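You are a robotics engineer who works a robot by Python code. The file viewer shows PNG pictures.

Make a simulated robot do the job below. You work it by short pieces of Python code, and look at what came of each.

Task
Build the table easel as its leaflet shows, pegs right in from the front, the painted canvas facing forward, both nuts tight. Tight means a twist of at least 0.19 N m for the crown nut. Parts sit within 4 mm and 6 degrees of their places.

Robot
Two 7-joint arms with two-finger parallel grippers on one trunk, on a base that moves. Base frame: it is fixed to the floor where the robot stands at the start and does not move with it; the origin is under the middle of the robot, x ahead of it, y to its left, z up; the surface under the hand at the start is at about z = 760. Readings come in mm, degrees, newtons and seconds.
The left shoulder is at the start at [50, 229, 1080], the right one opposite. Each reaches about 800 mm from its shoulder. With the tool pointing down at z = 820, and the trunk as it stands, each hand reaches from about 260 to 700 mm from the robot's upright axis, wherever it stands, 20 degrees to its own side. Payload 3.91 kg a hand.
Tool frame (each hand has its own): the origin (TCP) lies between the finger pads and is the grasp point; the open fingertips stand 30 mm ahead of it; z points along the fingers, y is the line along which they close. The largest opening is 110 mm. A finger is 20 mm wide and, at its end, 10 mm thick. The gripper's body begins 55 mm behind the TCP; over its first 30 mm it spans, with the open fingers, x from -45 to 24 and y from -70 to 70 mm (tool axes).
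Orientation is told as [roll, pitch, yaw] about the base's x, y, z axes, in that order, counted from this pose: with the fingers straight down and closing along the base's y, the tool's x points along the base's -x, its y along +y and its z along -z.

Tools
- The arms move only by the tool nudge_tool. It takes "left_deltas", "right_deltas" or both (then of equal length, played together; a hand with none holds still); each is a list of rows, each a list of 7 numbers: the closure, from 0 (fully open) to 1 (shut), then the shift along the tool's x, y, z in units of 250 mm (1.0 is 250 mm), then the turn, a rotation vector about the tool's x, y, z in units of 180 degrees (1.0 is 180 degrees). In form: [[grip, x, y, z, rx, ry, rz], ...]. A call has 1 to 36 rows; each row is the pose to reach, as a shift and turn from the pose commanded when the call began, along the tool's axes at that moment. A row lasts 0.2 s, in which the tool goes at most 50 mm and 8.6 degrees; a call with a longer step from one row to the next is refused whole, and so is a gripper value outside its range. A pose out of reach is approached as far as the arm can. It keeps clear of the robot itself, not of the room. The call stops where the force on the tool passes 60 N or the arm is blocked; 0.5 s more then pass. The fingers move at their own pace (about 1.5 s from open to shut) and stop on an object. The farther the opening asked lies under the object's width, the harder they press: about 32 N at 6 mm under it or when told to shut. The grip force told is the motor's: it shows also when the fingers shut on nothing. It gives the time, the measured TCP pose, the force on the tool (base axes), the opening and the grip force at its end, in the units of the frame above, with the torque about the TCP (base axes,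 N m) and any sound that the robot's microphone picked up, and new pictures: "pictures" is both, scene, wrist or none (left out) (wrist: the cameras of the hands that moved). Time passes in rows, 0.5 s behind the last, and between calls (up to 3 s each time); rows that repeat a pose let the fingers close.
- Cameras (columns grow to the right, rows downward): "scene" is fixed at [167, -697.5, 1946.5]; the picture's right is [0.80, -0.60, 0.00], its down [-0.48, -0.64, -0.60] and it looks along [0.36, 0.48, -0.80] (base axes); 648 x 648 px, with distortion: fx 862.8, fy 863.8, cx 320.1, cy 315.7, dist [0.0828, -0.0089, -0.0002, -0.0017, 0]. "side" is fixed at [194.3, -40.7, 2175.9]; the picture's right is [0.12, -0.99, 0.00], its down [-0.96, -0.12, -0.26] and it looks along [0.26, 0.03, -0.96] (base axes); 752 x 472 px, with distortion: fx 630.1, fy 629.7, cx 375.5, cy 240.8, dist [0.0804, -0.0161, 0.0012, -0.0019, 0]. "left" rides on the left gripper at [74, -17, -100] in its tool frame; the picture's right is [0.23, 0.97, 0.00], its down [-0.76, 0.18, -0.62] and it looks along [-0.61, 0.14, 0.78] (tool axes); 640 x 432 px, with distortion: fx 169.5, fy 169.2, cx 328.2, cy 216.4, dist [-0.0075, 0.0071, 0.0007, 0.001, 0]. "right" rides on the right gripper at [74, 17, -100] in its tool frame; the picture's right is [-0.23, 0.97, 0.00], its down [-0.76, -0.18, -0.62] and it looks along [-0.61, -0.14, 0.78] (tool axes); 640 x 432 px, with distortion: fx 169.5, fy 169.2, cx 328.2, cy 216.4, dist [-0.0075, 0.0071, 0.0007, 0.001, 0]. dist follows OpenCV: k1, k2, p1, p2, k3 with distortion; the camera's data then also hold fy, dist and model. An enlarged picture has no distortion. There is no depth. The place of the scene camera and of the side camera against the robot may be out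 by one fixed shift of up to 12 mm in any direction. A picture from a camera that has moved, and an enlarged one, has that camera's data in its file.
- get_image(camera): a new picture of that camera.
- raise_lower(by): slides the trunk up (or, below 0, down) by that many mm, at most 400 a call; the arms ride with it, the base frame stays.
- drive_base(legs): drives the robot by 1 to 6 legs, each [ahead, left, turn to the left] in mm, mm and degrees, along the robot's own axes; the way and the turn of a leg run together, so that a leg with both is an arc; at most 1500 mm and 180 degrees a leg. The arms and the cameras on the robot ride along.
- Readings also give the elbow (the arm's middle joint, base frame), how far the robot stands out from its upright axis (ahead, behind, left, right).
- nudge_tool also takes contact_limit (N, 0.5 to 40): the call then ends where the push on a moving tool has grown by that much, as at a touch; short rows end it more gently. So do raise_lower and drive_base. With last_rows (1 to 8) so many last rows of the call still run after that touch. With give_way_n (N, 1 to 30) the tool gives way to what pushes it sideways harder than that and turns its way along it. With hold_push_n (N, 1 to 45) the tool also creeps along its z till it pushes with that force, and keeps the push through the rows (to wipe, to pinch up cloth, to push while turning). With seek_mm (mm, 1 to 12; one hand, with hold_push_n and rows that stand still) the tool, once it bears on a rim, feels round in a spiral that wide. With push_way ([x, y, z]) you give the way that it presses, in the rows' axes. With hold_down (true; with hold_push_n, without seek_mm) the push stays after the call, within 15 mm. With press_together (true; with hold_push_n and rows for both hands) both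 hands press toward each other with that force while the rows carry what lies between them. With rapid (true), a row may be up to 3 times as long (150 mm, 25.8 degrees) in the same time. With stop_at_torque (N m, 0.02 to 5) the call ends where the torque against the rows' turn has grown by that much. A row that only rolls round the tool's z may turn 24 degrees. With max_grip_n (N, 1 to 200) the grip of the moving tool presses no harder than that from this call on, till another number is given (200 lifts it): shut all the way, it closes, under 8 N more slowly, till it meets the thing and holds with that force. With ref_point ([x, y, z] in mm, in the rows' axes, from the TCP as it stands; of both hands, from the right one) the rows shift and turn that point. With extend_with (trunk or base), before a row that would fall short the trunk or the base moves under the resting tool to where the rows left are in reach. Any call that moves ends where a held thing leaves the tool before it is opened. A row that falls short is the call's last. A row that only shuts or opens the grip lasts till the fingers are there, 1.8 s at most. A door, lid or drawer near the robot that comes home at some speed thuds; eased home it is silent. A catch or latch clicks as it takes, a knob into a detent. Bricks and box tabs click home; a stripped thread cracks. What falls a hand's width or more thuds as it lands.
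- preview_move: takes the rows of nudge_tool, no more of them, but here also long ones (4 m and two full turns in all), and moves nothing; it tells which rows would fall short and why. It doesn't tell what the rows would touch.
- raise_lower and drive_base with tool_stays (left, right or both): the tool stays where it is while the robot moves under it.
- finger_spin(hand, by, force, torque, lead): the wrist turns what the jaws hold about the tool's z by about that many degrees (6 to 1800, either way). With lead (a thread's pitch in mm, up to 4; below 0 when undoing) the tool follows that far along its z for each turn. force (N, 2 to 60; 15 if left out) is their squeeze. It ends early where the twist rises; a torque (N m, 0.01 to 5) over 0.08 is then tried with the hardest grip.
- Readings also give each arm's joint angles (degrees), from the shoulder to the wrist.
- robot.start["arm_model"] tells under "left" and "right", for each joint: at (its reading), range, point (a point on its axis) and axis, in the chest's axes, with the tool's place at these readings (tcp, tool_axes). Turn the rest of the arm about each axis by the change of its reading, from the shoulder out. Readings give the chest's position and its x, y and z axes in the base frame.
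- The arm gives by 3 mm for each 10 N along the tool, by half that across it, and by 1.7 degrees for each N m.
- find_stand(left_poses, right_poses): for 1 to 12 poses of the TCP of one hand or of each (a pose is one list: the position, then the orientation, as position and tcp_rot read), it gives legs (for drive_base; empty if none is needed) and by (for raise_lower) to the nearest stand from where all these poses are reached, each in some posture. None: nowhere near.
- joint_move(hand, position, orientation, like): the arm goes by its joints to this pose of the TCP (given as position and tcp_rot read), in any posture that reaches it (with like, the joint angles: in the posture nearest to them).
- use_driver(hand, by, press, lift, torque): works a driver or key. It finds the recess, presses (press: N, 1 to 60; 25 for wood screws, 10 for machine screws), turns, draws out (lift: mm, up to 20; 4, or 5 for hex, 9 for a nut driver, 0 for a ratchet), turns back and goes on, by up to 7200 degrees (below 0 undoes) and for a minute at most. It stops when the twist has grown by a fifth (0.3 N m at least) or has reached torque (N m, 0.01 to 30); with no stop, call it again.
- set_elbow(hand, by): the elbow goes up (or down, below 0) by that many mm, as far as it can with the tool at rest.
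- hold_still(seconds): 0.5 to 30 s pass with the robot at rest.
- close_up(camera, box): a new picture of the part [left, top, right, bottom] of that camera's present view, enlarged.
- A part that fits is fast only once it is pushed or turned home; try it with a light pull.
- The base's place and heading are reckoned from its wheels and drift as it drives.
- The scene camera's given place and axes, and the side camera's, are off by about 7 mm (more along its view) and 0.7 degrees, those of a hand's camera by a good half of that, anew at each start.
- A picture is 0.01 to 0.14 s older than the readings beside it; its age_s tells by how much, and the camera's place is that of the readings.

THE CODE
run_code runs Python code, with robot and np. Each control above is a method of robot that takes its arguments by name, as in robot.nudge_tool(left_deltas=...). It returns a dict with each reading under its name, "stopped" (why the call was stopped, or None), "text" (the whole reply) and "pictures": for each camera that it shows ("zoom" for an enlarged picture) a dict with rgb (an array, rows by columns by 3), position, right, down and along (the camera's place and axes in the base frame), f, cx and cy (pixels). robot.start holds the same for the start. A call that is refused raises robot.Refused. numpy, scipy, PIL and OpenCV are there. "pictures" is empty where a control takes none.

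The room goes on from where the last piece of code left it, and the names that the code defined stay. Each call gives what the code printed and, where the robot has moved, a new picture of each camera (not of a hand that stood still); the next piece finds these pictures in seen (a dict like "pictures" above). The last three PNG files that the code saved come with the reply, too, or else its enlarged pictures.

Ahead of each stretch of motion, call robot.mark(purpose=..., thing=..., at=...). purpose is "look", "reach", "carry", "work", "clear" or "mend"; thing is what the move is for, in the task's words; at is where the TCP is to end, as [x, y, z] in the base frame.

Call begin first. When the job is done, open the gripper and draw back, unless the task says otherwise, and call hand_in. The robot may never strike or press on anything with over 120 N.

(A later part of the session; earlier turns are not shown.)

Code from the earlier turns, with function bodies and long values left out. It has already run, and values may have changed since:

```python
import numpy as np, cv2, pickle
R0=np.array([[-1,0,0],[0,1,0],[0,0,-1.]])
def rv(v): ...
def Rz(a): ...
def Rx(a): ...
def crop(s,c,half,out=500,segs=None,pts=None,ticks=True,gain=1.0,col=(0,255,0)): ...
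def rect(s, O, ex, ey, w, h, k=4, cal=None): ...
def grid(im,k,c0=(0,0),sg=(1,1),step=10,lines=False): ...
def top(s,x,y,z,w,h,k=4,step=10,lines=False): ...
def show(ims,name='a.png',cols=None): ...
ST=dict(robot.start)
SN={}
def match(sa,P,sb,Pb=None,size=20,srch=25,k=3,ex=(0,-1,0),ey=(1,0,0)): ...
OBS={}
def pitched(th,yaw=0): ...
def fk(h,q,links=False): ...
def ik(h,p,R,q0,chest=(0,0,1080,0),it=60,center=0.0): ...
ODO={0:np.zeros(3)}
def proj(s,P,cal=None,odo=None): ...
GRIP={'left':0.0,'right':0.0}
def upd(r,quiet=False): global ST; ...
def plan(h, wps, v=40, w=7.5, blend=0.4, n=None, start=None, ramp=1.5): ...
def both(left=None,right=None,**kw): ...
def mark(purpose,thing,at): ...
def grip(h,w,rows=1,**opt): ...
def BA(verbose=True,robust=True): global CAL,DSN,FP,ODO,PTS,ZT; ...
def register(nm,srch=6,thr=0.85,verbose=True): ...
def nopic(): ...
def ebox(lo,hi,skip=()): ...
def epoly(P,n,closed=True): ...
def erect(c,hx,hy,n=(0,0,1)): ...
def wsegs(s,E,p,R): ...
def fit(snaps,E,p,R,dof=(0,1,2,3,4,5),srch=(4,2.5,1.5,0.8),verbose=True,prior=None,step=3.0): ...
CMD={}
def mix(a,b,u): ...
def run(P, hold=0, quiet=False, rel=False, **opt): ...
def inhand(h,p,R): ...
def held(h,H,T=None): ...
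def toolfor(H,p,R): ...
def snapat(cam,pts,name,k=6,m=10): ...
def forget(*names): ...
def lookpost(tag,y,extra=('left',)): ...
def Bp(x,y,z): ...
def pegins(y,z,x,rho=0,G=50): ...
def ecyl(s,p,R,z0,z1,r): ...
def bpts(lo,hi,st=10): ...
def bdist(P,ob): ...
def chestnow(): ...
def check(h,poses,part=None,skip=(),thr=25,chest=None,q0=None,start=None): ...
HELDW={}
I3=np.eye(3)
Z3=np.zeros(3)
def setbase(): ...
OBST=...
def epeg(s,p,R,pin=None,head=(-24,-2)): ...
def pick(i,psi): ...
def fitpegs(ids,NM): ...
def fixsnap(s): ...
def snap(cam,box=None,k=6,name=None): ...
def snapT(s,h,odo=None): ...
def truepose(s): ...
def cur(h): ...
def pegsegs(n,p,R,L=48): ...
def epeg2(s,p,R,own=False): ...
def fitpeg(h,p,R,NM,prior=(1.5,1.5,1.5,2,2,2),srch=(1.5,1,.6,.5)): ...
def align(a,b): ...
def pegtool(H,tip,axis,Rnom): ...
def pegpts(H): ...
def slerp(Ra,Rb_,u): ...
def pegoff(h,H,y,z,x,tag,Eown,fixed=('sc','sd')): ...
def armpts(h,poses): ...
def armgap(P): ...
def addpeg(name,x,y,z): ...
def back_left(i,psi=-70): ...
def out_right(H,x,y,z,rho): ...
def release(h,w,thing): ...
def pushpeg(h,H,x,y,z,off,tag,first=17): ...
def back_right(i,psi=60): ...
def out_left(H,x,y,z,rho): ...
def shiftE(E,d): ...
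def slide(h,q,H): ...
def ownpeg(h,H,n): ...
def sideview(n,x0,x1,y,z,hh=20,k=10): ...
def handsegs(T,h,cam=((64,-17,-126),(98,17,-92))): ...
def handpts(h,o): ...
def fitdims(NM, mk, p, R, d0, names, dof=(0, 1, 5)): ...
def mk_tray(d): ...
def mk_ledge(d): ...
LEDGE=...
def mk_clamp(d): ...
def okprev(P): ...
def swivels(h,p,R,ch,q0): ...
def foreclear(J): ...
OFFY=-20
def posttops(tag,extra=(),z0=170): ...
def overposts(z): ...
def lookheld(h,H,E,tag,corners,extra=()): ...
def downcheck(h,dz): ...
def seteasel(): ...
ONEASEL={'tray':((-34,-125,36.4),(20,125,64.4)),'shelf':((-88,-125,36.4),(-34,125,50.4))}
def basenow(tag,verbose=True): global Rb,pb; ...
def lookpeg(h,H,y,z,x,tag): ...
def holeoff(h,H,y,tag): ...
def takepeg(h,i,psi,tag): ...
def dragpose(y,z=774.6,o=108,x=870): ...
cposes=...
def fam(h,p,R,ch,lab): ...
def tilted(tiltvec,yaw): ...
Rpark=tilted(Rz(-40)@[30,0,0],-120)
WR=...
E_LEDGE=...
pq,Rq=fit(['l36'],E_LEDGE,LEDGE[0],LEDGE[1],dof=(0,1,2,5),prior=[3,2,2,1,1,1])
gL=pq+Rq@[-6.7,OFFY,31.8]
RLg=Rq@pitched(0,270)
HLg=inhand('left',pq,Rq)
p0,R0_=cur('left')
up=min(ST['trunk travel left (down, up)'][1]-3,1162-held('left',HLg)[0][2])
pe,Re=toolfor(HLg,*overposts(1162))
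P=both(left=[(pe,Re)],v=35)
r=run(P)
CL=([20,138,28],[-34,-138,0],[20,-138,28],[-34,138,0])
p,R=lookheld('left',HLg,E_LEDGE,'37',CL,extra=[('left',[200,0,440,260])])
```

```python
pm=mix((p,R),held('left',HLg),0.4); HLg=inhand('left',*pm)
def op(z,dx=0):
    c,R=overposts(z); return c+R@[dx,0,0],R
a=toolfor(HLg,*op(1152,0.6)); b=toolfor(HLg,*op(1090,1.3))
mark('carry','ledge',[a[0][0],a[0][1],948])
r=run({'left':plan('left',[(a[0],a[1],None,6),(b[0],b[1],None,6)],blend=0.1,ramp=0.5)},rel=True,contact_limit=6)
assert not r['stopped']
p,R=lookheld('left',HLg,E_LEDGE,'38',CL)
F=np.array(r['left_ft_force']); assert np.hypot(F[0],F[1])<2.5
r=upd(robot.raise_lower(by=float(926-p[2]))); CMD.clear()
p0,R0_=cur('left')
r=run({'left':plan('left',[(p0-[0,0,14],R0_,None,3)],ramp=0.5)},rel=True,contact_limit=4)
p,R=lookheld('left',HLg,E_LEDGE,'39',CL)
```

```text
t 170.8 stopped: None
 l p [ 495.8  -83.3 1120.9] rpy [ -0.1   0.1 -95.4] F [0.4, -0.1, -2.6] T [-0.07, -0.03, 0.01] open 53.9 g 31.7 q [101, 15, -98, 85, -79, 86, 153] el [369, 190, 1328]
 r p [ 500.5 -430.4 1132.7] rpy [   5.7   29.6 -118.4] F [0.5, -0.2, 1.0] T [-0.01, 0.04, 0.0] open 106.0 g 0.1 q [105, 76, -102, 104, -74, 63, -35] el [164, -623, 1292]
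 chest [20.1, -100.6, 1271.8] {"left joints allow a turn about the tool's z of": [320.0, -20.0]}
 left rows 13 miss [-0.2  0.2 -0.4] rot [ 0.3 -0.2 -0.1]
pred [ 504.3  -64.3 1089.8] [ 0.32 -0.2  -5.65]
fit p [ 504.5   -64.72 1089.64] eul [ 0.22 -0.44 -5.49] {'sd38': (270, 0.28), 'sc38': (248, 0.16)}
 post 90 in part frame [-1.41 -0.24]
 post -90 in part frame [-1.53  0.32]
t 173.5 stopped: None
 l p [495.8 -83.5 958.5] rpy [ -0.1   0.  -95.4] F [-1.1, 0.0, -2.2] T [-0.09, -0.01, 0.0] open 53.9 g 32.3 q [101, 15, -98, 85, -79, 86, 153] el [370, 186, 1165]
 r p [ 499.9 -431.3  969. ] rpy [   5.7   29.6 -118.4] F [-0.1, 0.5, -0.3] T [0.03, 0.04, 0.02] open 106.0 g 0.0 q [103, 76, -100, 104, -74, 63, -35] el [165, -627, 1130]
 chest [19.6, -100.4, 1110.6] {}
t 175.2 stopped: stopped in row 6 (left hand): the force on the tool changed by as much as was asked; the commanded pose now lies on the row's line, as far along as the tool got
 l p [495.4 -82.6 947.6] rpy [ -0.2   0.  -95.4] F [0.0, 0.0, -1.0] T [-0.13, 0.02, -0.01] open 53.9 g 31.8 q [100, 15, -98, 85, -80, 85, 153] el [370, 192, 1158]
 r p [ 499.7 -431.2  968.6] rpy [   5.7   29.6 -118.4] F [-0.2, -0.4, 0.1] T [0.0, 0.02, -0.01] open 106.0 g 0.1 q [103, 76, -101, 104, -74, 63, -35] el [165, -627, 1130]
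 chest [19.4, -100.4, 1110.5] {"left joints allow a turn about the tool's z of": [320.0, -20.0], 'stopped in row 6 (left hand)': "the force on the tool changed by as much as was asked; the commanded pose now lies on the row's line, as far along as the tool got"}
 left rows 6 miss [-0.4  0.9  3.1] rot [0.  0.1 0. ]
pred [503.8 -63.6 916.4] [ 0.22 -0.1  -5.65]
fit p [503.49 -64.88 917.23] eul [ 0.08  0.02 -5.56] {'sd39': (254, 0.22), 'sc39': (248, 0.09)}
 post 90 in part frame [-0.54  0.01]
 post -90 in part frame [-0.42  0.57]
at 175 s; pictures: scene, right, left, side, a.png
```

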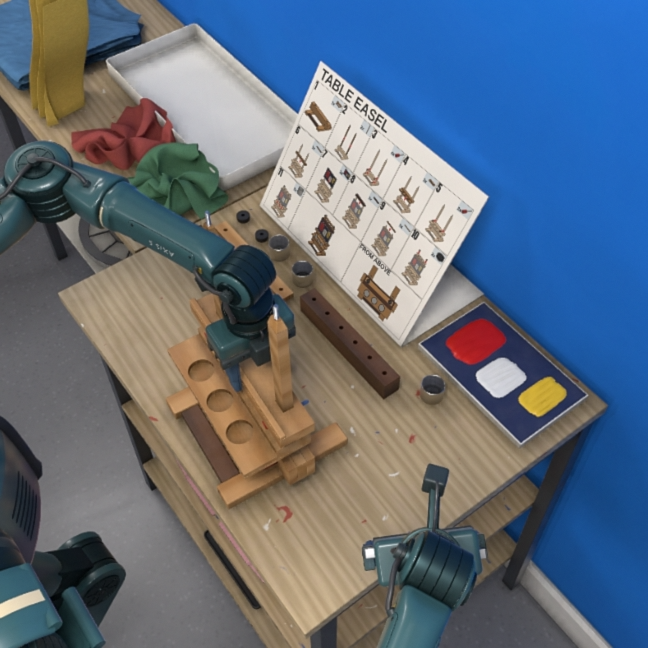

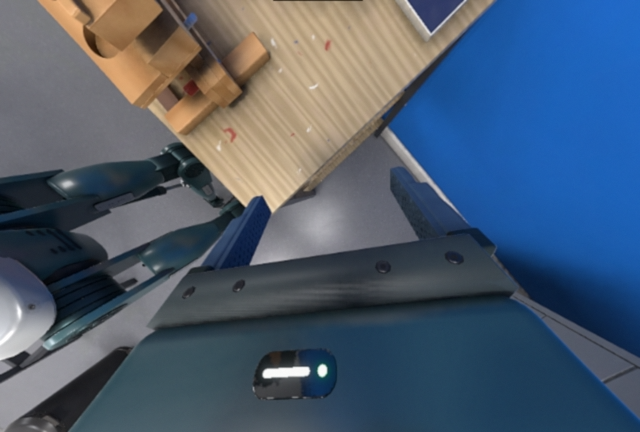

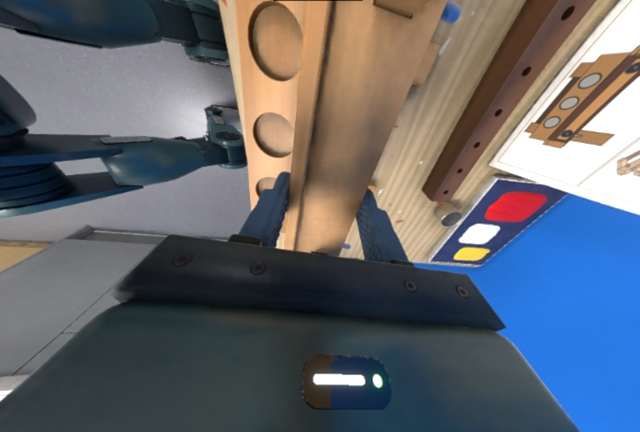

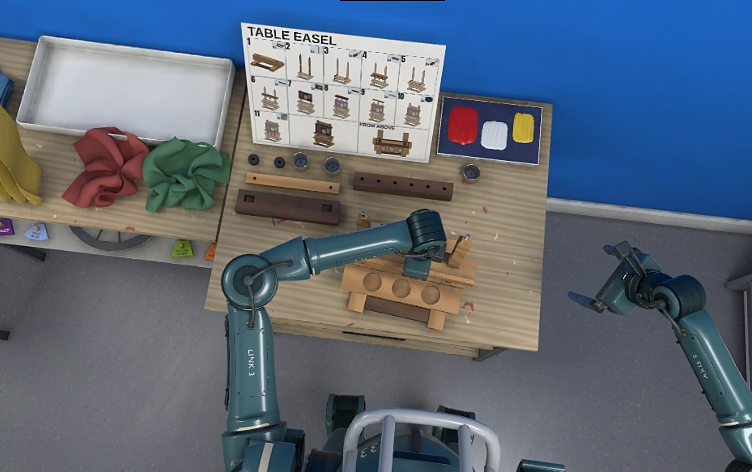

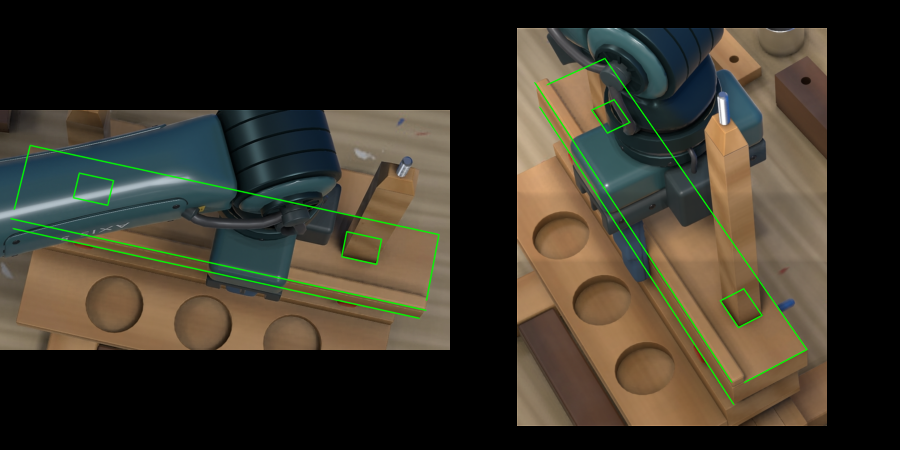

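```python
ONEASEL['ledge']=((-33.5,-138,92),(20,138,112)); ONEASEL['lip']=((-33.5,-138,92),(-25,138,120)); seteasel()
OBST['cabinet']=(Z3,I3,(-1500,-1900,0),(800,-1140,2000))
release('left',68,'ledge')
p0,R0_=cur('left')
WL=[(p0+[-1,0,50],R0_,68),(p0+[-115,12,62],R0_),([300,220,1020],pitched(0,275),66)]
P=both(left=WL); check('left',P['left'],thr=25); okprev(P)
mark('clear','ledge',[300,220,1020])
r=run(P)
def bodypts(parts=None):
    ch=chestnow(); out={}
    for h in('left','right'):
        q=np.array(ST[h+'_joint angles']); _,_,J,_=fk(h,q,True); J=J@Rz(ch[3]).T+np.array(ch[:3]); tp,tR=cur(h)
        out[h+' hand']=(tp+np.vstack(list(handpts(h,ST[h+'_opening']).values()))@tR.T,0)
        out[h+' arm']=(np.vstack([np.linspace(J[1],J[3],10),np.linspace(J[3],J[5],10)]),60)
    out['knees']=(np.array(ch[:3])*[1,1,0]+np.array([[x,y,500] for x in(150,225) for y in(-205,-140,-80,80,140,205)])@Rz(ch[3]).T,0)
    if parts is not None: out['part']=(parts,0)
    return ch,out
OBST['under']=(Z3,I3,(392,-348,0),(940,1500,730))
def sweep(legs,dz=0,parts=None,thr=70):
    ch,G=bodypts(parts); c=np.array([ch[0],ch[1],0]); a=ch[3]; c0,a0=c.copy(),a; out={}
    for li,(f,l,t) in enumerate(list(legs)+[(0,0,0)]):
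        for u in np.linspace(0,1,13):
            cc=c+Rz(a)@[f*u,l*u,0]+[0,0,dz*u if li==len(legs) else 0]; D=Rz(a+t*u-a0)
            for k,(Pp,rr) in G.items():
                W=(Pp-c0)@D.T+cc
                for on,ob in OBST.items():
                    d=bdist(W,ob).min()-rr
                    if d<thr and d<out.get((k,on),(999,))[0]: out[(k,on)]=(round(d),li)
        c=c+Rz(a)@[f,l,0]; a+=t
    print('ends',c.round(0),round(a,1),{f'{k}/{o}':v for (k,o),v in out.items()})
sweep([(0,-330,0),(0,0,40),(8,-177,0)],dz=-150)
snapat('side',[[795,-106,775],[945,-346,775],[795,-380,775],[965,-106,775]],'sd40'); snapat('scene',[[795,-106,775],[945,-346,775],[795,-380,775],[965,-106,775]],'sc40')
E_CAN=erect((0,0,7),75,120)+erect((0,0,7),73.5,118.5)*0+epoly([(-75,120,-7),(-75,-120,-7)],(-1,0,0),False)
snap('right',[330,60,560,240],4,'r40'); 
show(top(SN['r40'],900,-500,0,500,300,1.5,20,True),'a.png')
```

```text
released left 67.6 [0.5, 0.2, 0.1] []
left 13 rows; ik margin 8 err 0.1 q [ 142.   85. -120.  136.  -71.  103.  146.] el [ 103.  435. 1138.] {'fing/ledge': (7, 0), 'fing/lip': (8, 0), 'cam/postL': (9, 0), 'body/postR': (15, 0), 'fore/postL': (17, 0), 'wrist/postR': (17, 0), 'fore/studL': (18, 0), 'wrist/studR': (22, 0)}
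t 178.8 stopped: None
 l p [ 299.   220.3 1021. ] rpy [ -0.    0.1 -84.7] F [0.1, 0.7, -0.1] T [0.02, 0.01, -0.03] open 66.7 g 0.0 q [111, 86, -88, 136, -72, 105, 147] el [110, 436, 1124]
 r p [ 499.7 -431.3  968.6] rpy [   5.7   29.6 -118.4] F [-0.7, 0.3, 0.8] T [-0.04, -0.01, 0.02] open 106.0 g 0.1 q [103, 76, -101, 104, -74, 63, -35] el [165, -627, 1130]
 chest [19.4, -100.4, 1110.6] {"left joints allow a turn about the tool's z of": [320.0, -20.0]}
 left rows 13 miss [-1.   0.3  1. ] rot [0.1 0.  0.3]
ends [ 138. -562.    0.] 40.0 {}
at 179 s; pictures: scene, left, side, a.png
```

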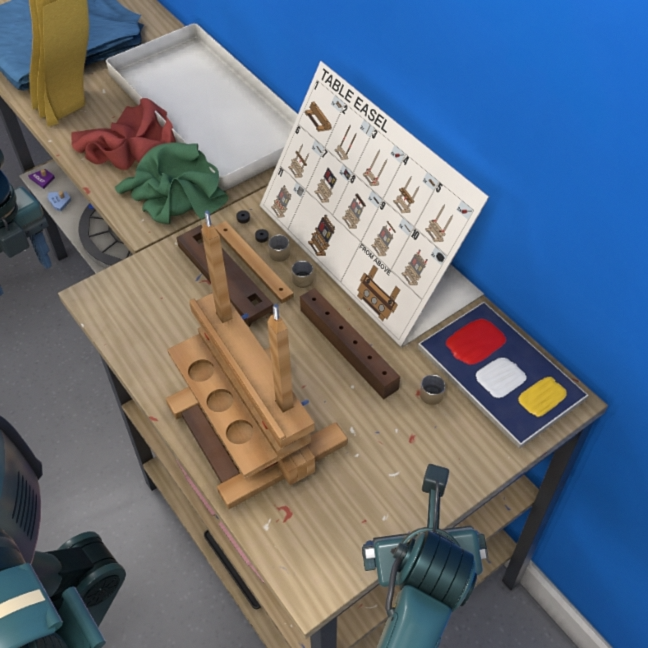

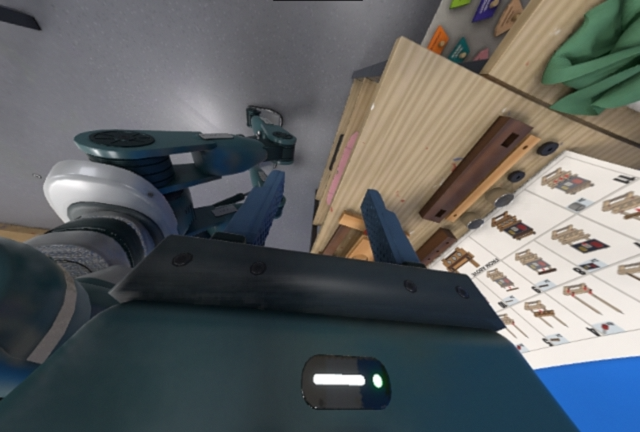

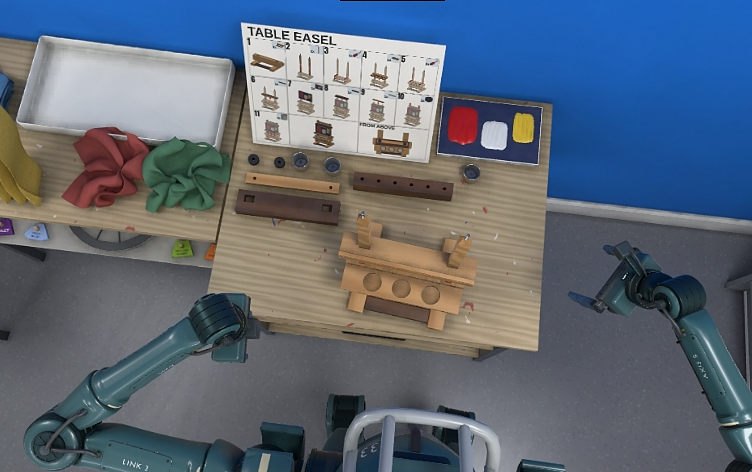

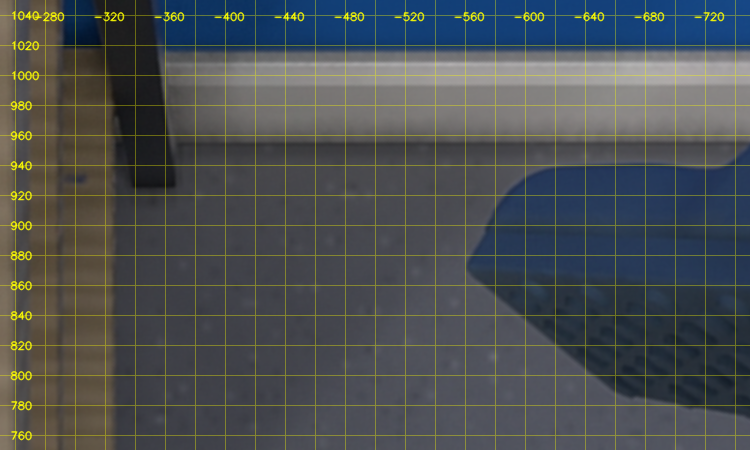

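```python
OBST['under']=(Z3,I3,(392,-368,0),(955,1500,730)); OBST['wall']=(Z3,I3,(966,-2000,0),(1100,2000,3000))
sweep([(0,-330,0),(0,0,40),(8,-177,0)],dz=-150)
CAN=fit(['sd40','sc40'],E_CAN,[870,-226,767.7],I3,dof=(0,1,2,5))
mark('reach','canvas',[845,-372,765])
ODO[2]=ODO[1].copy(); STAND=2
r=upd(robot.drive_base(legs=[[0,-330,0],[0,0,40],[8,-177,0]])); print(r['robot x, y, heading'],r['chest axes'])
assert not r['stopped']
sweep([],dz=-150)
r=upd(robot.raise_lower(by=-150)); CMD.clear()
show(crop(SN['sc40'],CAN[0],140,450,wsegs(SN['sc40'],E_CAN,*CAN),ticks=False),'a.png')
```

```text
ends [ 138. -562.    0.] 40.0 {}
fit p [ 873.56 -225.23  761.7 ] eul [0.   0.   0.02] {'sd40': (340, 0.41), 'sc40': (322, 0.08)}
t 186.0 stopped: None
 l p [ 138.8 -119.4 1021.5] rpy [ -0.1   0.3 -43.6] F [0.2, -0.4, 0.6] T [-0.01, 0.01, 0.0] open 66.7 g 0.0 q [111, 86, -88, 136, -72, 105, 148] el [-144, -83, 1127]
 r p [ 716.6 -478.2  969.6] rpy [  5.7  29.5 -77.4] F [-0.1, -0.4, -0.5] T [0.0, 0.01, 0.03] open 106.0 g 0.0 q [103, 76, -101, 104, -74, 63, -35] el [594, -843, 1129]
 chest [139.3, -545.9, 1110.7] {}
[138.4, -543.4, 41.4] [[0.7534, 0.6576, -0.0001], [-0.6576, 0.7534, 0.0], [0.0001, 0.0001, 1.0]]
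ends [ 139. -546.    0.] 41.1 {}
t 188.3 stopped: None
 l p [ 139.7 -121.2  871.5] rpy [  0.    0.3 -43.6] F [0.6, 0.1, 0.0] T [0.0, -0.02, 0.0] open 66.7 g 0.1 q [114, 86, -90, 136, -71, 105, 148] el [-146, -85, 978]
 r p [ 717.5 -478.1  821.5] rpy [  5.8  29.5 -77.4] F [-0.7, 0.4, 0.4] T [0.03, -0.01, 0.01] open 106.0 g 0.1 q [104, 76, -101, 104, -74, 63, -35] el [591, -846, 978]
 chest [139.3, -545.2, 959.4] {}
at 188 s; pictures: scene, right, left, side, a.png
```

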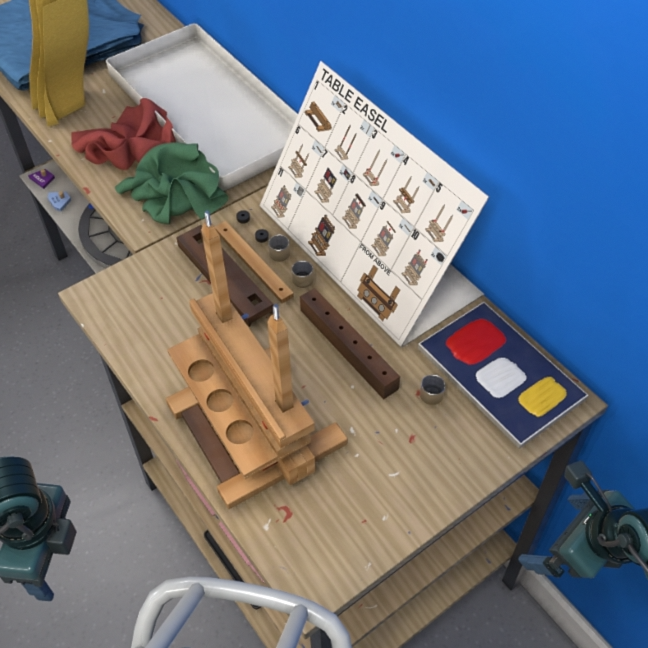

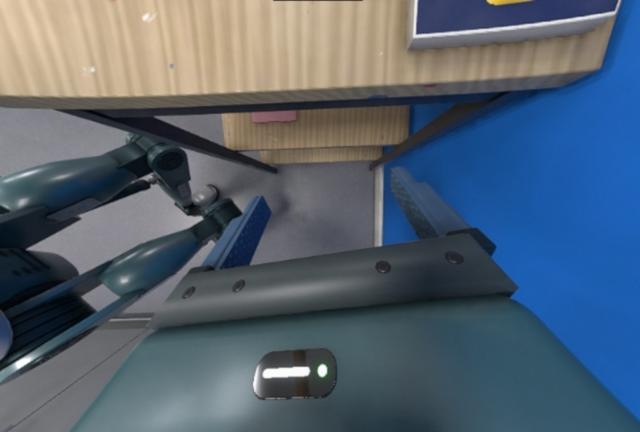

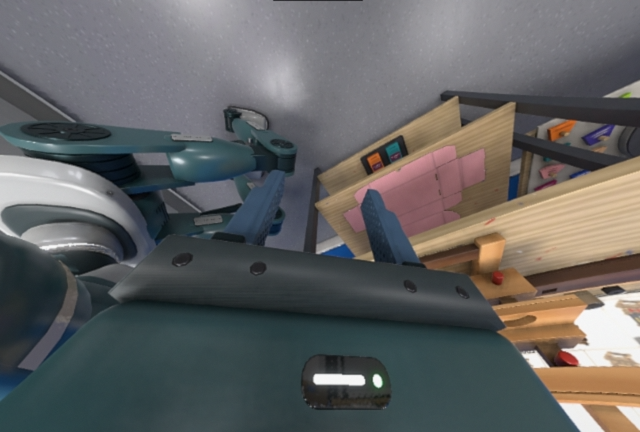

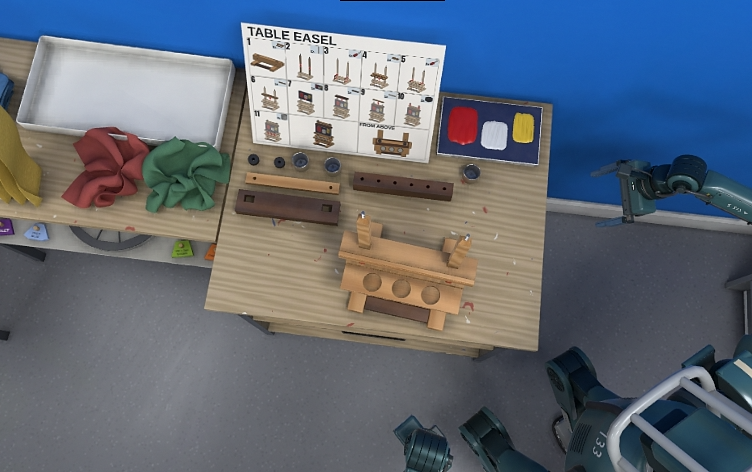

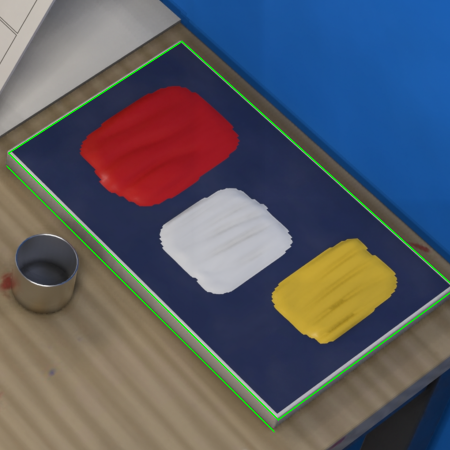

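```python
snap('right',[0,0,640,130],6,'r41'); snap('left',[400,170,640,432],6,'l41')
snap('side',[195,90,565,360],6,'sd41'); snap('scene',[50,190,620,648],6,'sc41')
E_CAN=erect((0,0,7),73.3,118.3)
CAN=fit(['sd41','sc41'],E_CAN,[870,-226,768],I3,dof=(0,1,2,5),srch=(1.5,1,.6))
show([top(SN['sd41'],660,-290,ZT,200,620,1.8,20),top(SN['r41'],660,-290,ZT,200,620,1.8,20),top(SN['sd41'],560,150,ZT,460,420,1.8,20)],'a.png')
```

```text
fit p [ 871.45 -225.85  766.3 ] eul [ 0.    0.   -0.03] {'sd41': (252, 0.24), 'sc41': (252, 0.29)}
at 188 s; pictures: none, as the robot has not moved
```

View /workdir/runs/start0/a.png

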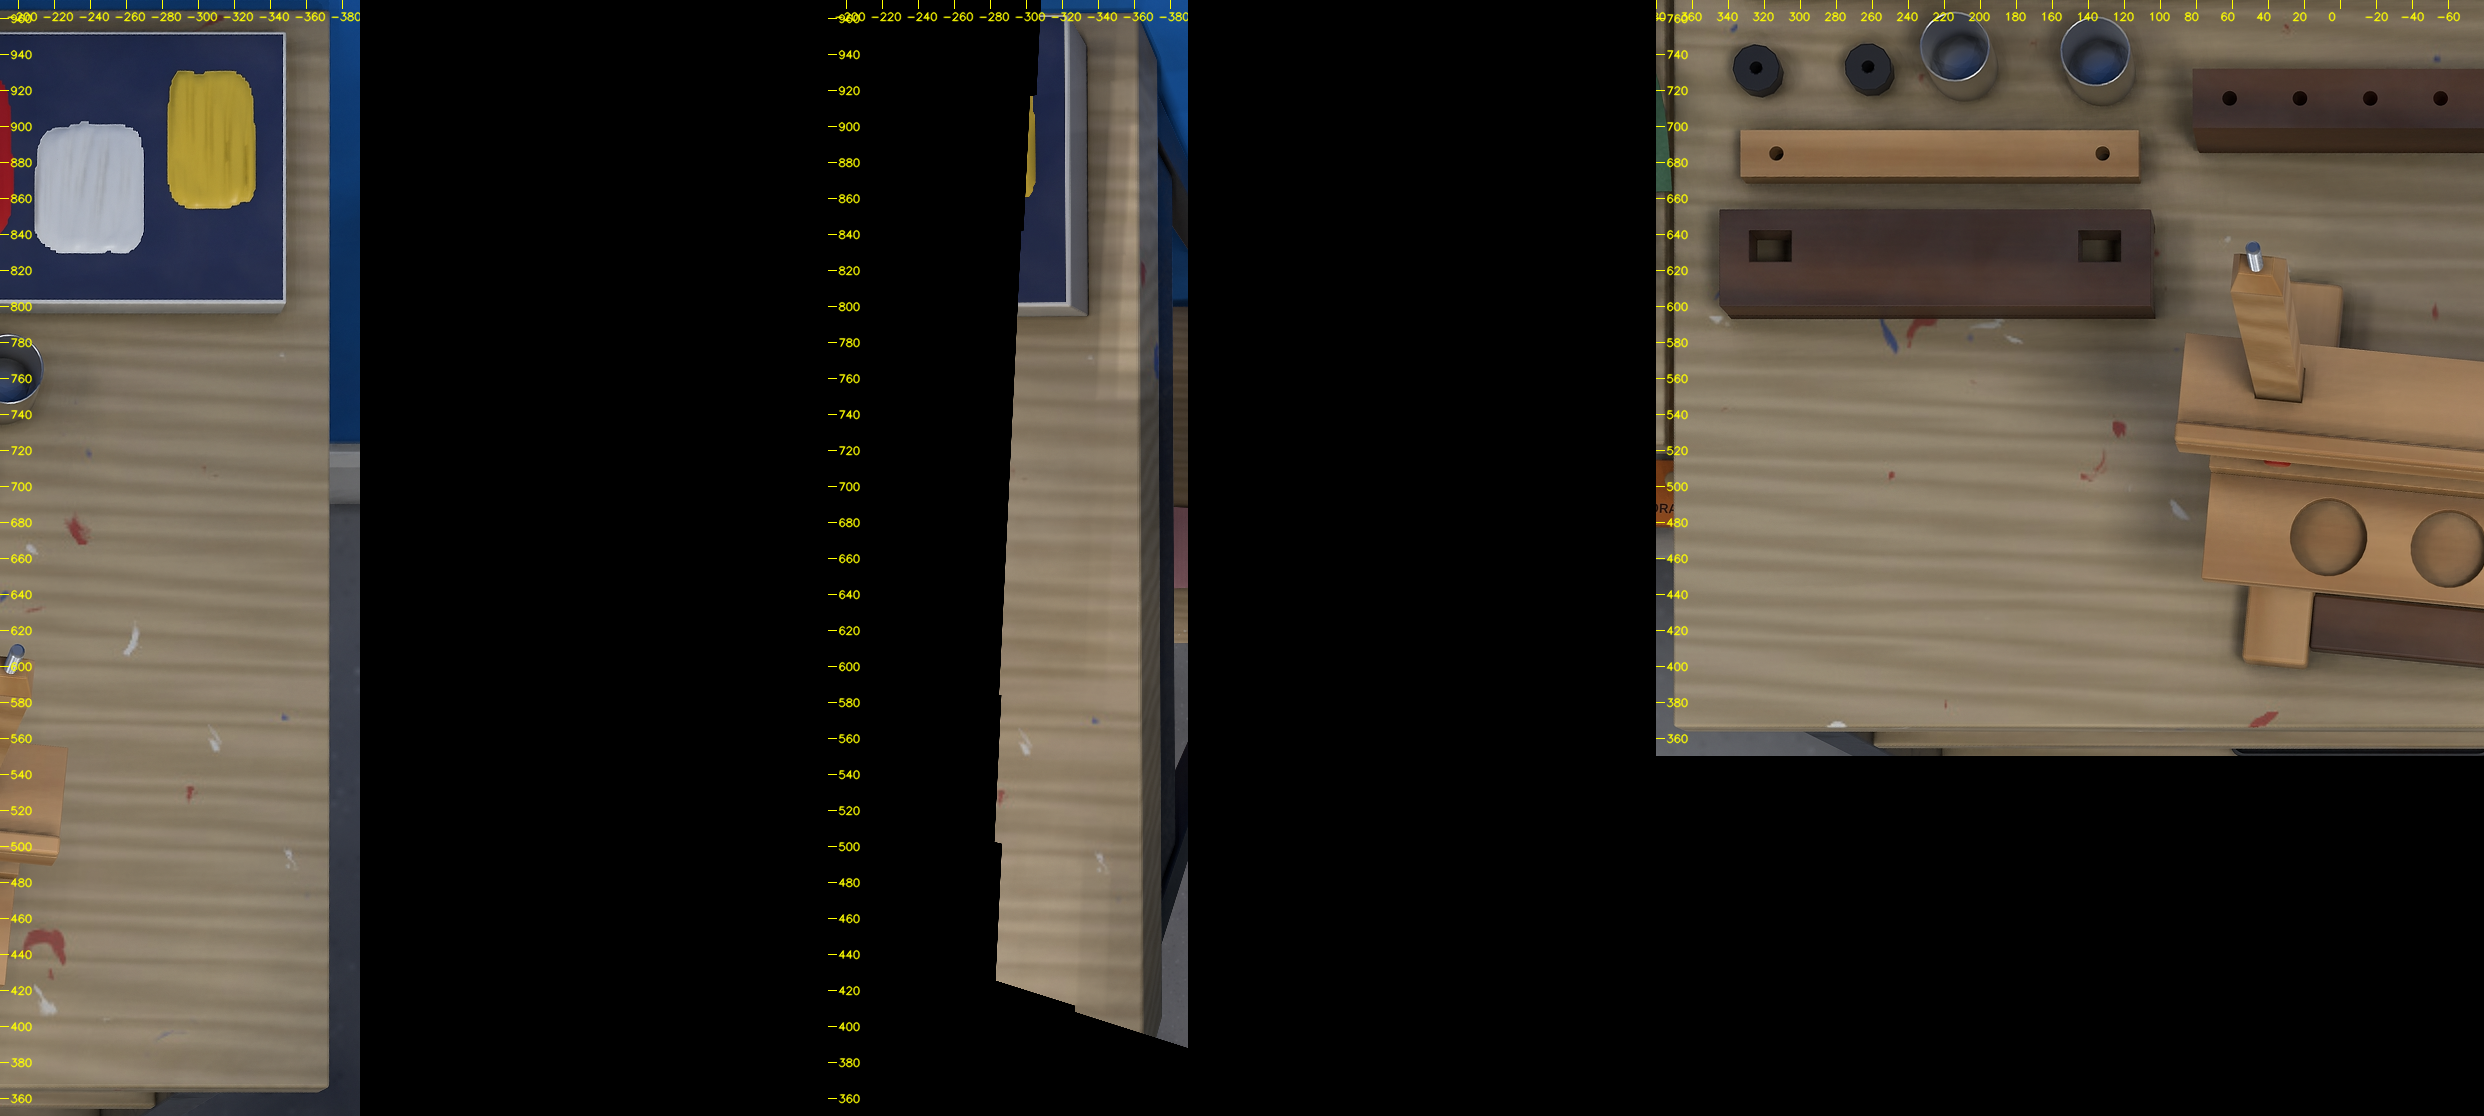

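```python
new=[(773,-346),(571,-348),(559,-309),(529,-295),(493,-350),(448,-213),(414,-215),(532,123),(506,249),(486,90),(581,181),(585,250),(507,138),(597,-53),(378,219)]
for k,(x,y) in enumerate(new):
    P=np.array([x,y,ZT]); n=f't{30+k}'; o=[('sd41',proj(SN['sd41'],P)[0])]
    q,sc,Q=match(SN['sd41'],P,SN['sc41'],size=16,srch=3,k=4)
    if sc>0.85: o.append(('sc41',q))
    if y<-290:
        q,sc2,Q=match(SN['sd41'],P,SN['r41'],P+[-1.5,10,0],size=12 if k in(0,1,3) else 16,srch=5,k=4); print(n,round(sc,2),round(sc2,2),(Q-P)[:2])
        if sc2>0.75: o.append(('r41',q))
    if len(o)>1: OBS[n]=o; PTS[n]=P
ODO[2]=ODO[2]+[1.5,-10,0]
BA(False); print(ODO,ZT,DSN[('right',ST['t'])]); print({n:np.round(proj(SN['r41'],PTS[n])[0]-uv,1).tolist() for n in OBS for a,uv in OBS[n] if a=='r41'})
def mk_can(d): return erect((0,0,7),d[0],d[1])
CAN=fitdims(['sd41','sc41','r41','r9','l2'],mk_can,[871,-226,767.7],I3,[73.5,118.5],['hx','hy'],dof=(0,1,2,5))
E_CAN=mk_can(CAN[2]); sg=lambda n: wsegs(SN[n],E_CAN+ebox((-75,-120,-7),(75,120,7)),*CAN[:2])
show([crop(SN[n],CAN[0]+[-70,-115,0],18,400,sg(n),ticks=False) for n in('r41','sc41','sd41')],'a.png')
```

```text
t30 0.88 0.96 [-1.49 11.2 ]
t31 0.99 0.99 [-1.92  9.8 ]
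t32 1.0 0.89 [-2.15  9.5 ]
t33 1.0 0.27 [-1.82  5.13]
t34 0.99 0.98 [-2.1   9.36]
{0: array([0., 0., 0.]), 1: array([-0.49, -0.57, -0.01]), 2: array([ 2.46, -9.81, -0.35])} 760.5769950937668 [ 0.02 -0.02  0.34 -0.    0.01  0.  ]
{'t30': [-0.3, 0.0], 't31': [0.0, 0.4], 't32': [0.3, -0.8], 't34': [0.0, 0.3]}
p [ 870.6 -225.8  767.5] yaw -0.01 {'hx': 72.9, 'hy': 117.8} med 0.04
at 188 s; pictures: a.png
```

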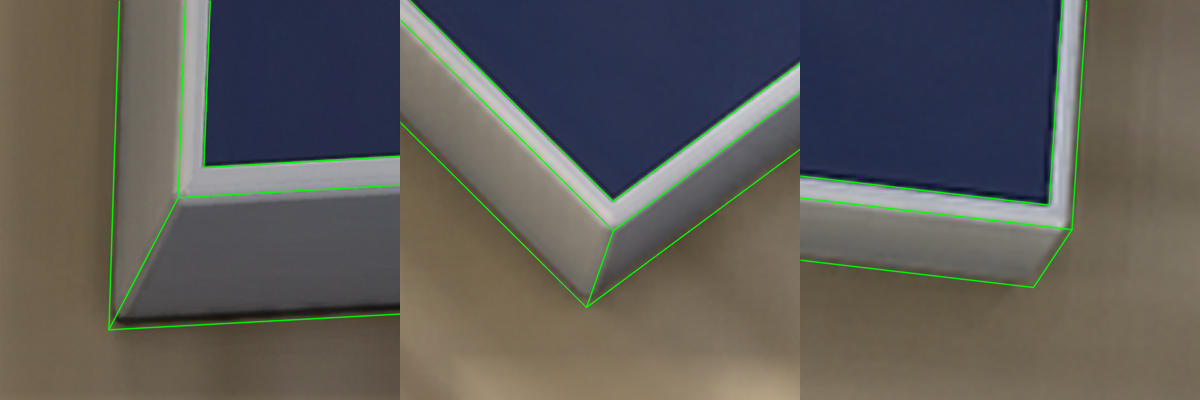

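```python
OBST['canvas']=(CAN[0],CAN[1],(-75,-120,-7),(75,120,7)); OBST['table']=(Z3,I3,(364,-372.3,735),(962,1500,760.5))
RD=Rx(45)@R0@Rz(180); RPN=Rx(90)@R0@Rz(180)
def dragp(y,z,x=848,o=106): return np.array([x,y,z])-RD@[0,-o/2,29.5]
p0,R0_=cur('right')
W=[([790,-430,830],slerp(R0_,RD,0.6),106),(dragp(-313,805),RD),(dragp(-313,782),RD,106,12)]
P=both(right=W); check('right',P['right'],thr=30); okprev(P)
mark('reach','canvas',dragp(-313,774.5))
r=run(P)
snap('right',[60,0,640,260],4,'r42'); register('r42'); 
pq,Rq=fit(['r42'],E_CAN,CAN[0],CAN[1],dof=(0,1,2,5),prior=[2,2,2,.5,.5,.5])
tp,tR=cur('right'); print('fingertip',tp+tR@[0,-53,29.5])
show(crop(SN['r42'],CAN[0]+[0,-70,0],110,500,wsegs(SN['r42'],E_CAN,pq,Rq),ticks=False),'a.png')
```

```text
right 17 rows; ik margin 41 err 0.0 q [ 86.  48. -95.  56. -51.  51.  33.] el [ 636. -715.  941.] {'fing/canvas': (7, 16), 'cam/wall': (18, 16), 'fing/table': (20, 14), 'fing/under': (20, 16)}
t 192.1 stopped: None
 l p [ 141.7 -127.8  871.4] rpy [ -0.1   0.3 -43.9] F [-0.5, 0.2, -0.1] T [-0.03, 0.01, 0.01] open 66.7 g 0.1 q [114, 86, -90, 136, -71, 106, 148] el [-146, -82, 975]
 r p [ 846.7 -369.6  764.5] rpy [ -44.9    0.  -179.6] F [0.3, 0.1, -0.5] T [-0.01, -0.03, 0.01] open 106.0 g 0.1 q [90, 48, -102, 56, -45, 50, 31] el [635, -703, 949]
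 chest [138.9, -547.3, 956.9] {"right joints allow a turn about the tool's z of": [160.0, -210.0]}
 right rows 17 miss [-1.3  1.7 -0.9] rot [-0.1 -0.   0.4]
r42 2 {'t11': [1.2, -2.0], 'fcanv_wh': [1.3, 1.7]}
fit p [ 870.23 -226.13  767.  ] eul [0.   0.   0.02] {'r42': (238, 0.03)}
fingertip [ 846.69 -312.01  780.86]
at 192 s; pictures: scene, right, side, a.png
```

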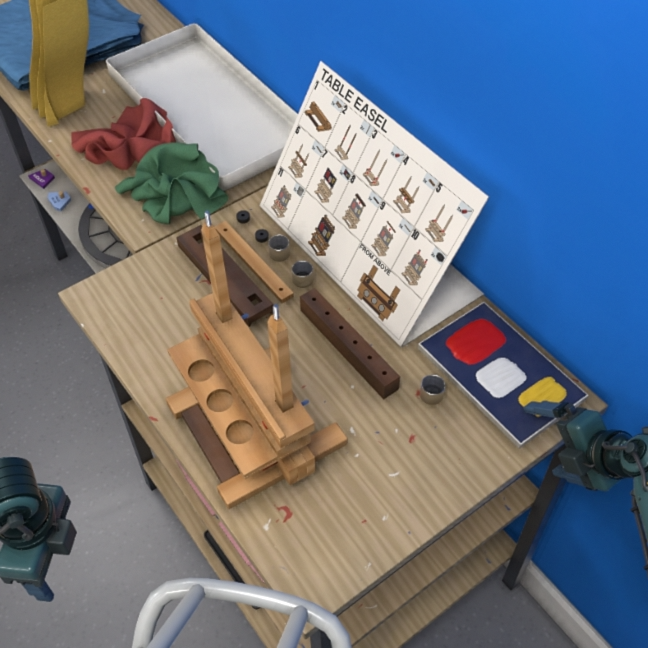

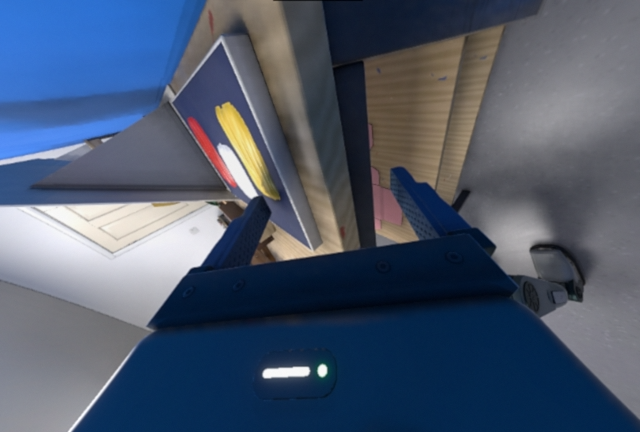

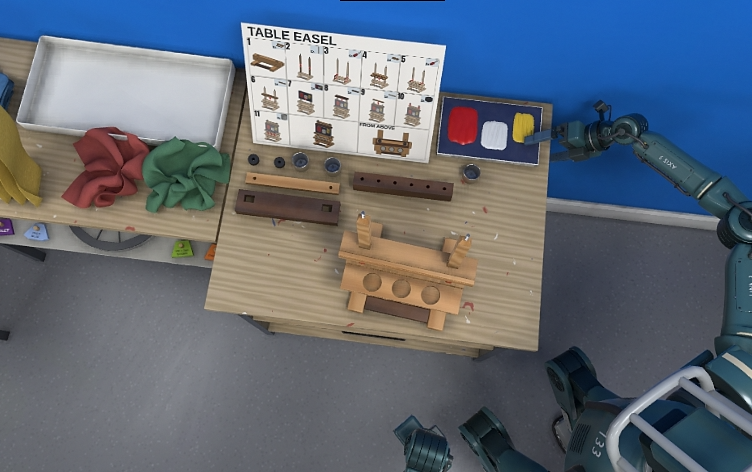

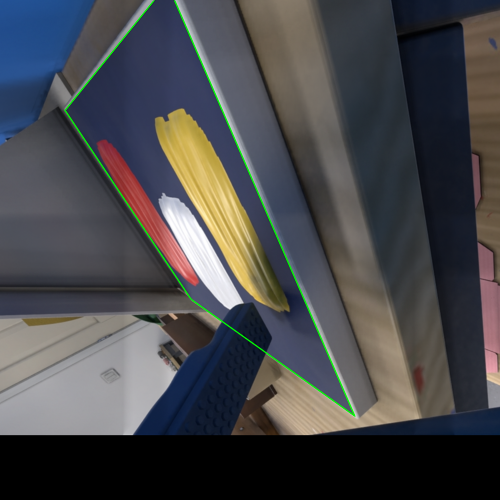

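```python
for n in OBS: OBS[n]=[o for o in OBS[n] if o[0]!='r42']
p0,R0_=cur('right')
mark('work','canvas',p0+[0,-56,-7])
r=run({'right':plan('right',[(p0-[0,0,11],R0_,None,2.5)],ramp=0.5)},rel=True,contact_limit=3)
p1,R1=cur('right'); assert r['stopped']
poses=[(p1,R1,GRIP['right'])]*2+plan('right',[(p1+[0,-56,0],R1,None,7)],ramp=1.5)
r=run({'right':poses},rel=True,hold_push_n=6,push_way=(R1.T@[0,0,-1.]).tolist())
snapat('side',[[795,-106,775],[945,-420,775],[795,-420,775],[965,-106,775]],'sd43'); snapat('scene',[[795,-106,775],[945,-420,775],[795,-420,775],[965,-106,775]],'sc43')
show(top(SN['sd43'],870,-270,774.5,340,220,2.2,20,True),'a.png')
```

```text
t 193.6 stopped: stopped in row 5 (right hand): the force on the tool changed by as much as was asked; the commanded pose now lies on the row's line, as far along as the tool got
 l p [ 141.6 -127.8  871.4] rpy [ -0.1   0.3 -43.9] F [0.5, 0.3, 0.0] T [-0.07, 0.01, -0.03] open 66.7 g 0.1 q [114, 86, -90, 136, -71, 106, 148] el [-147, -82, 974]
 r p [ 846.5 -371.2  760.1] rpy [ -45.     0.2 -179.7] F [0.2, -0.9, 1.0] T [0.07, 0.0, -0.02] open 106.1 g 0.0 q [89, 48, -102, 56, -45, 49, 30] el [638, -701, 949]
 chest [138.8, -547.3, 956.9] {"right joints allow a turn about the tool's z of": [160.0, -210.0], 'stopped in row 5 (right hand)': "the force on the tool changed by as much as was asked; the commanded pose now lies on the row's line, as far along as the tool got"}
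 right rows 5 miss [-0.6 -0.8  6.7] rot [ 0.1 -0.1 -0. ]
t 196.3 stopped: None
 l p [ 141.7 -127.7  871.5] rpy [ -0.1   0.3 -43.9] F [0.6, 0.8, 0.3] T [-0.01, 0.01, 0.04] open 66.7 g 0.0 q [114, 86, -90, 135, -71, 106, 148] el [-147, -82, 974]
 r p [ 847.7 -426.7  752. ] rpy [ -45.1    0.1 -179.6] F [0.1, 0.0, -1.4] T [0.0, 0.03, -0.02] open 106.0 g 0.0 q [88, 57, -102, 62, -45, 50, 27] el [632, -751, 945]
 chest [138.9, -547.3, 956.8] {"right joints allow a turn about the tool's z of": [160.0, -200.0]}
 right rows 12 miss [ 1.3  0.5 -8.1] rot [0.1 0.1 0.1]
at 196 s; pictures: scene, right, side, a.png
```

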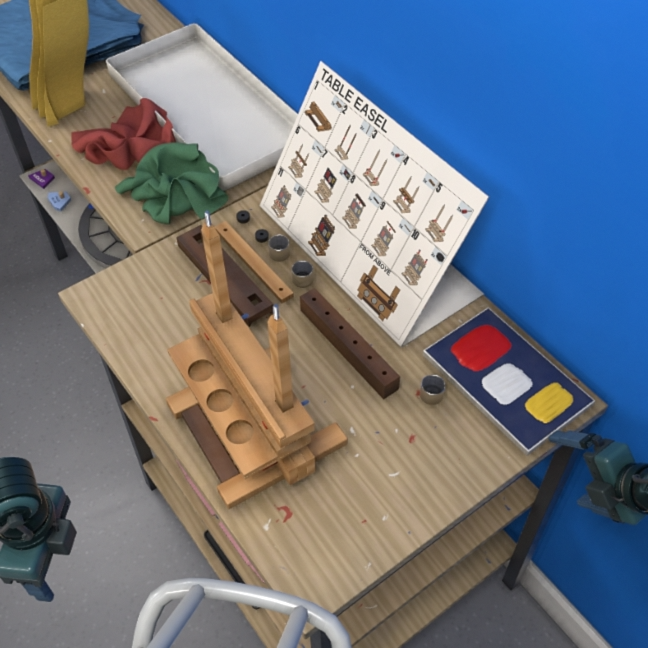

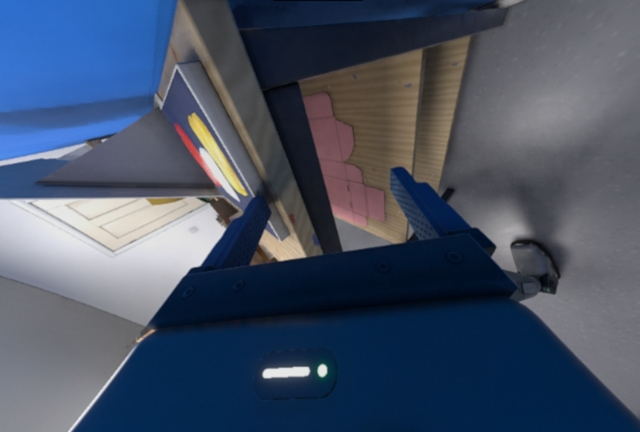

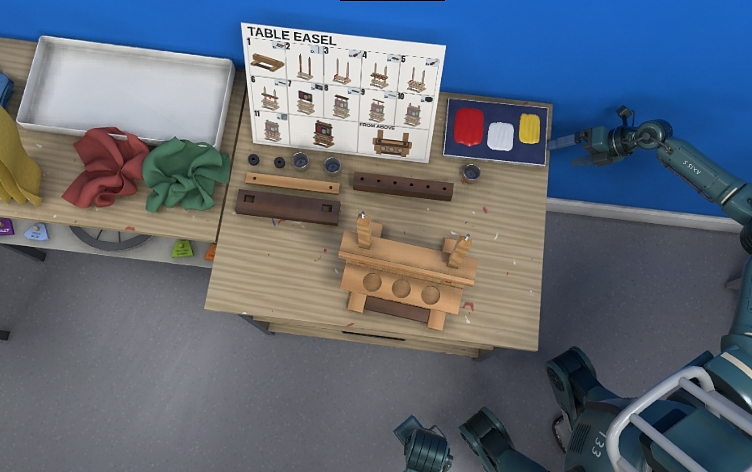

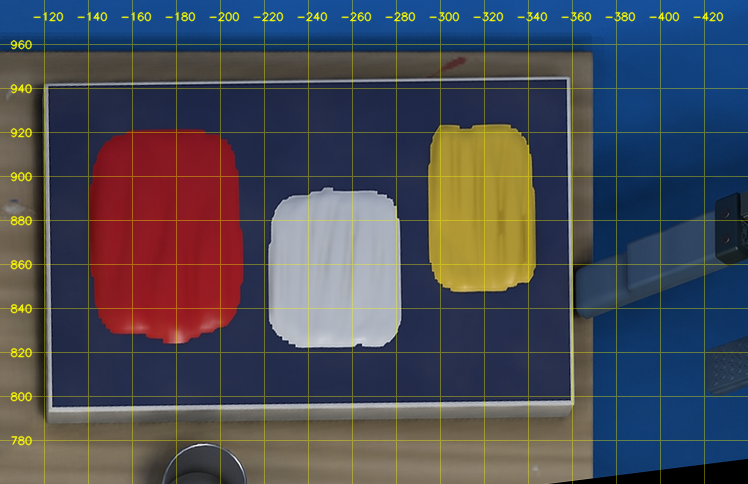

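```python
CAN=fit(['sd43','sc43'],E_CAN,[870,-240.5,767.5],Rz(0.7),dof=(0,1,5),srch=(1.5,1,.6))
snap('right',[160,0,460,260],6,'r43')
def sidev(n,y): return grid(rect(SN[n],[860,y,720],[1,0,0],[0,0,1],200,160,2.5),2.5,(860,720),(1,1),10,True)
show([sidev('r43',-368),sidev('r42',-368),sidev('sc43',-368)],'a.png')
```

```text
fit p [ 869.61 -240.44  767.5 ] eul [0.   0.   0.74] {'sd43': (252, 0.02), 'sc43': (252, 0.03)}
at 196 s; pictures: a.png
```

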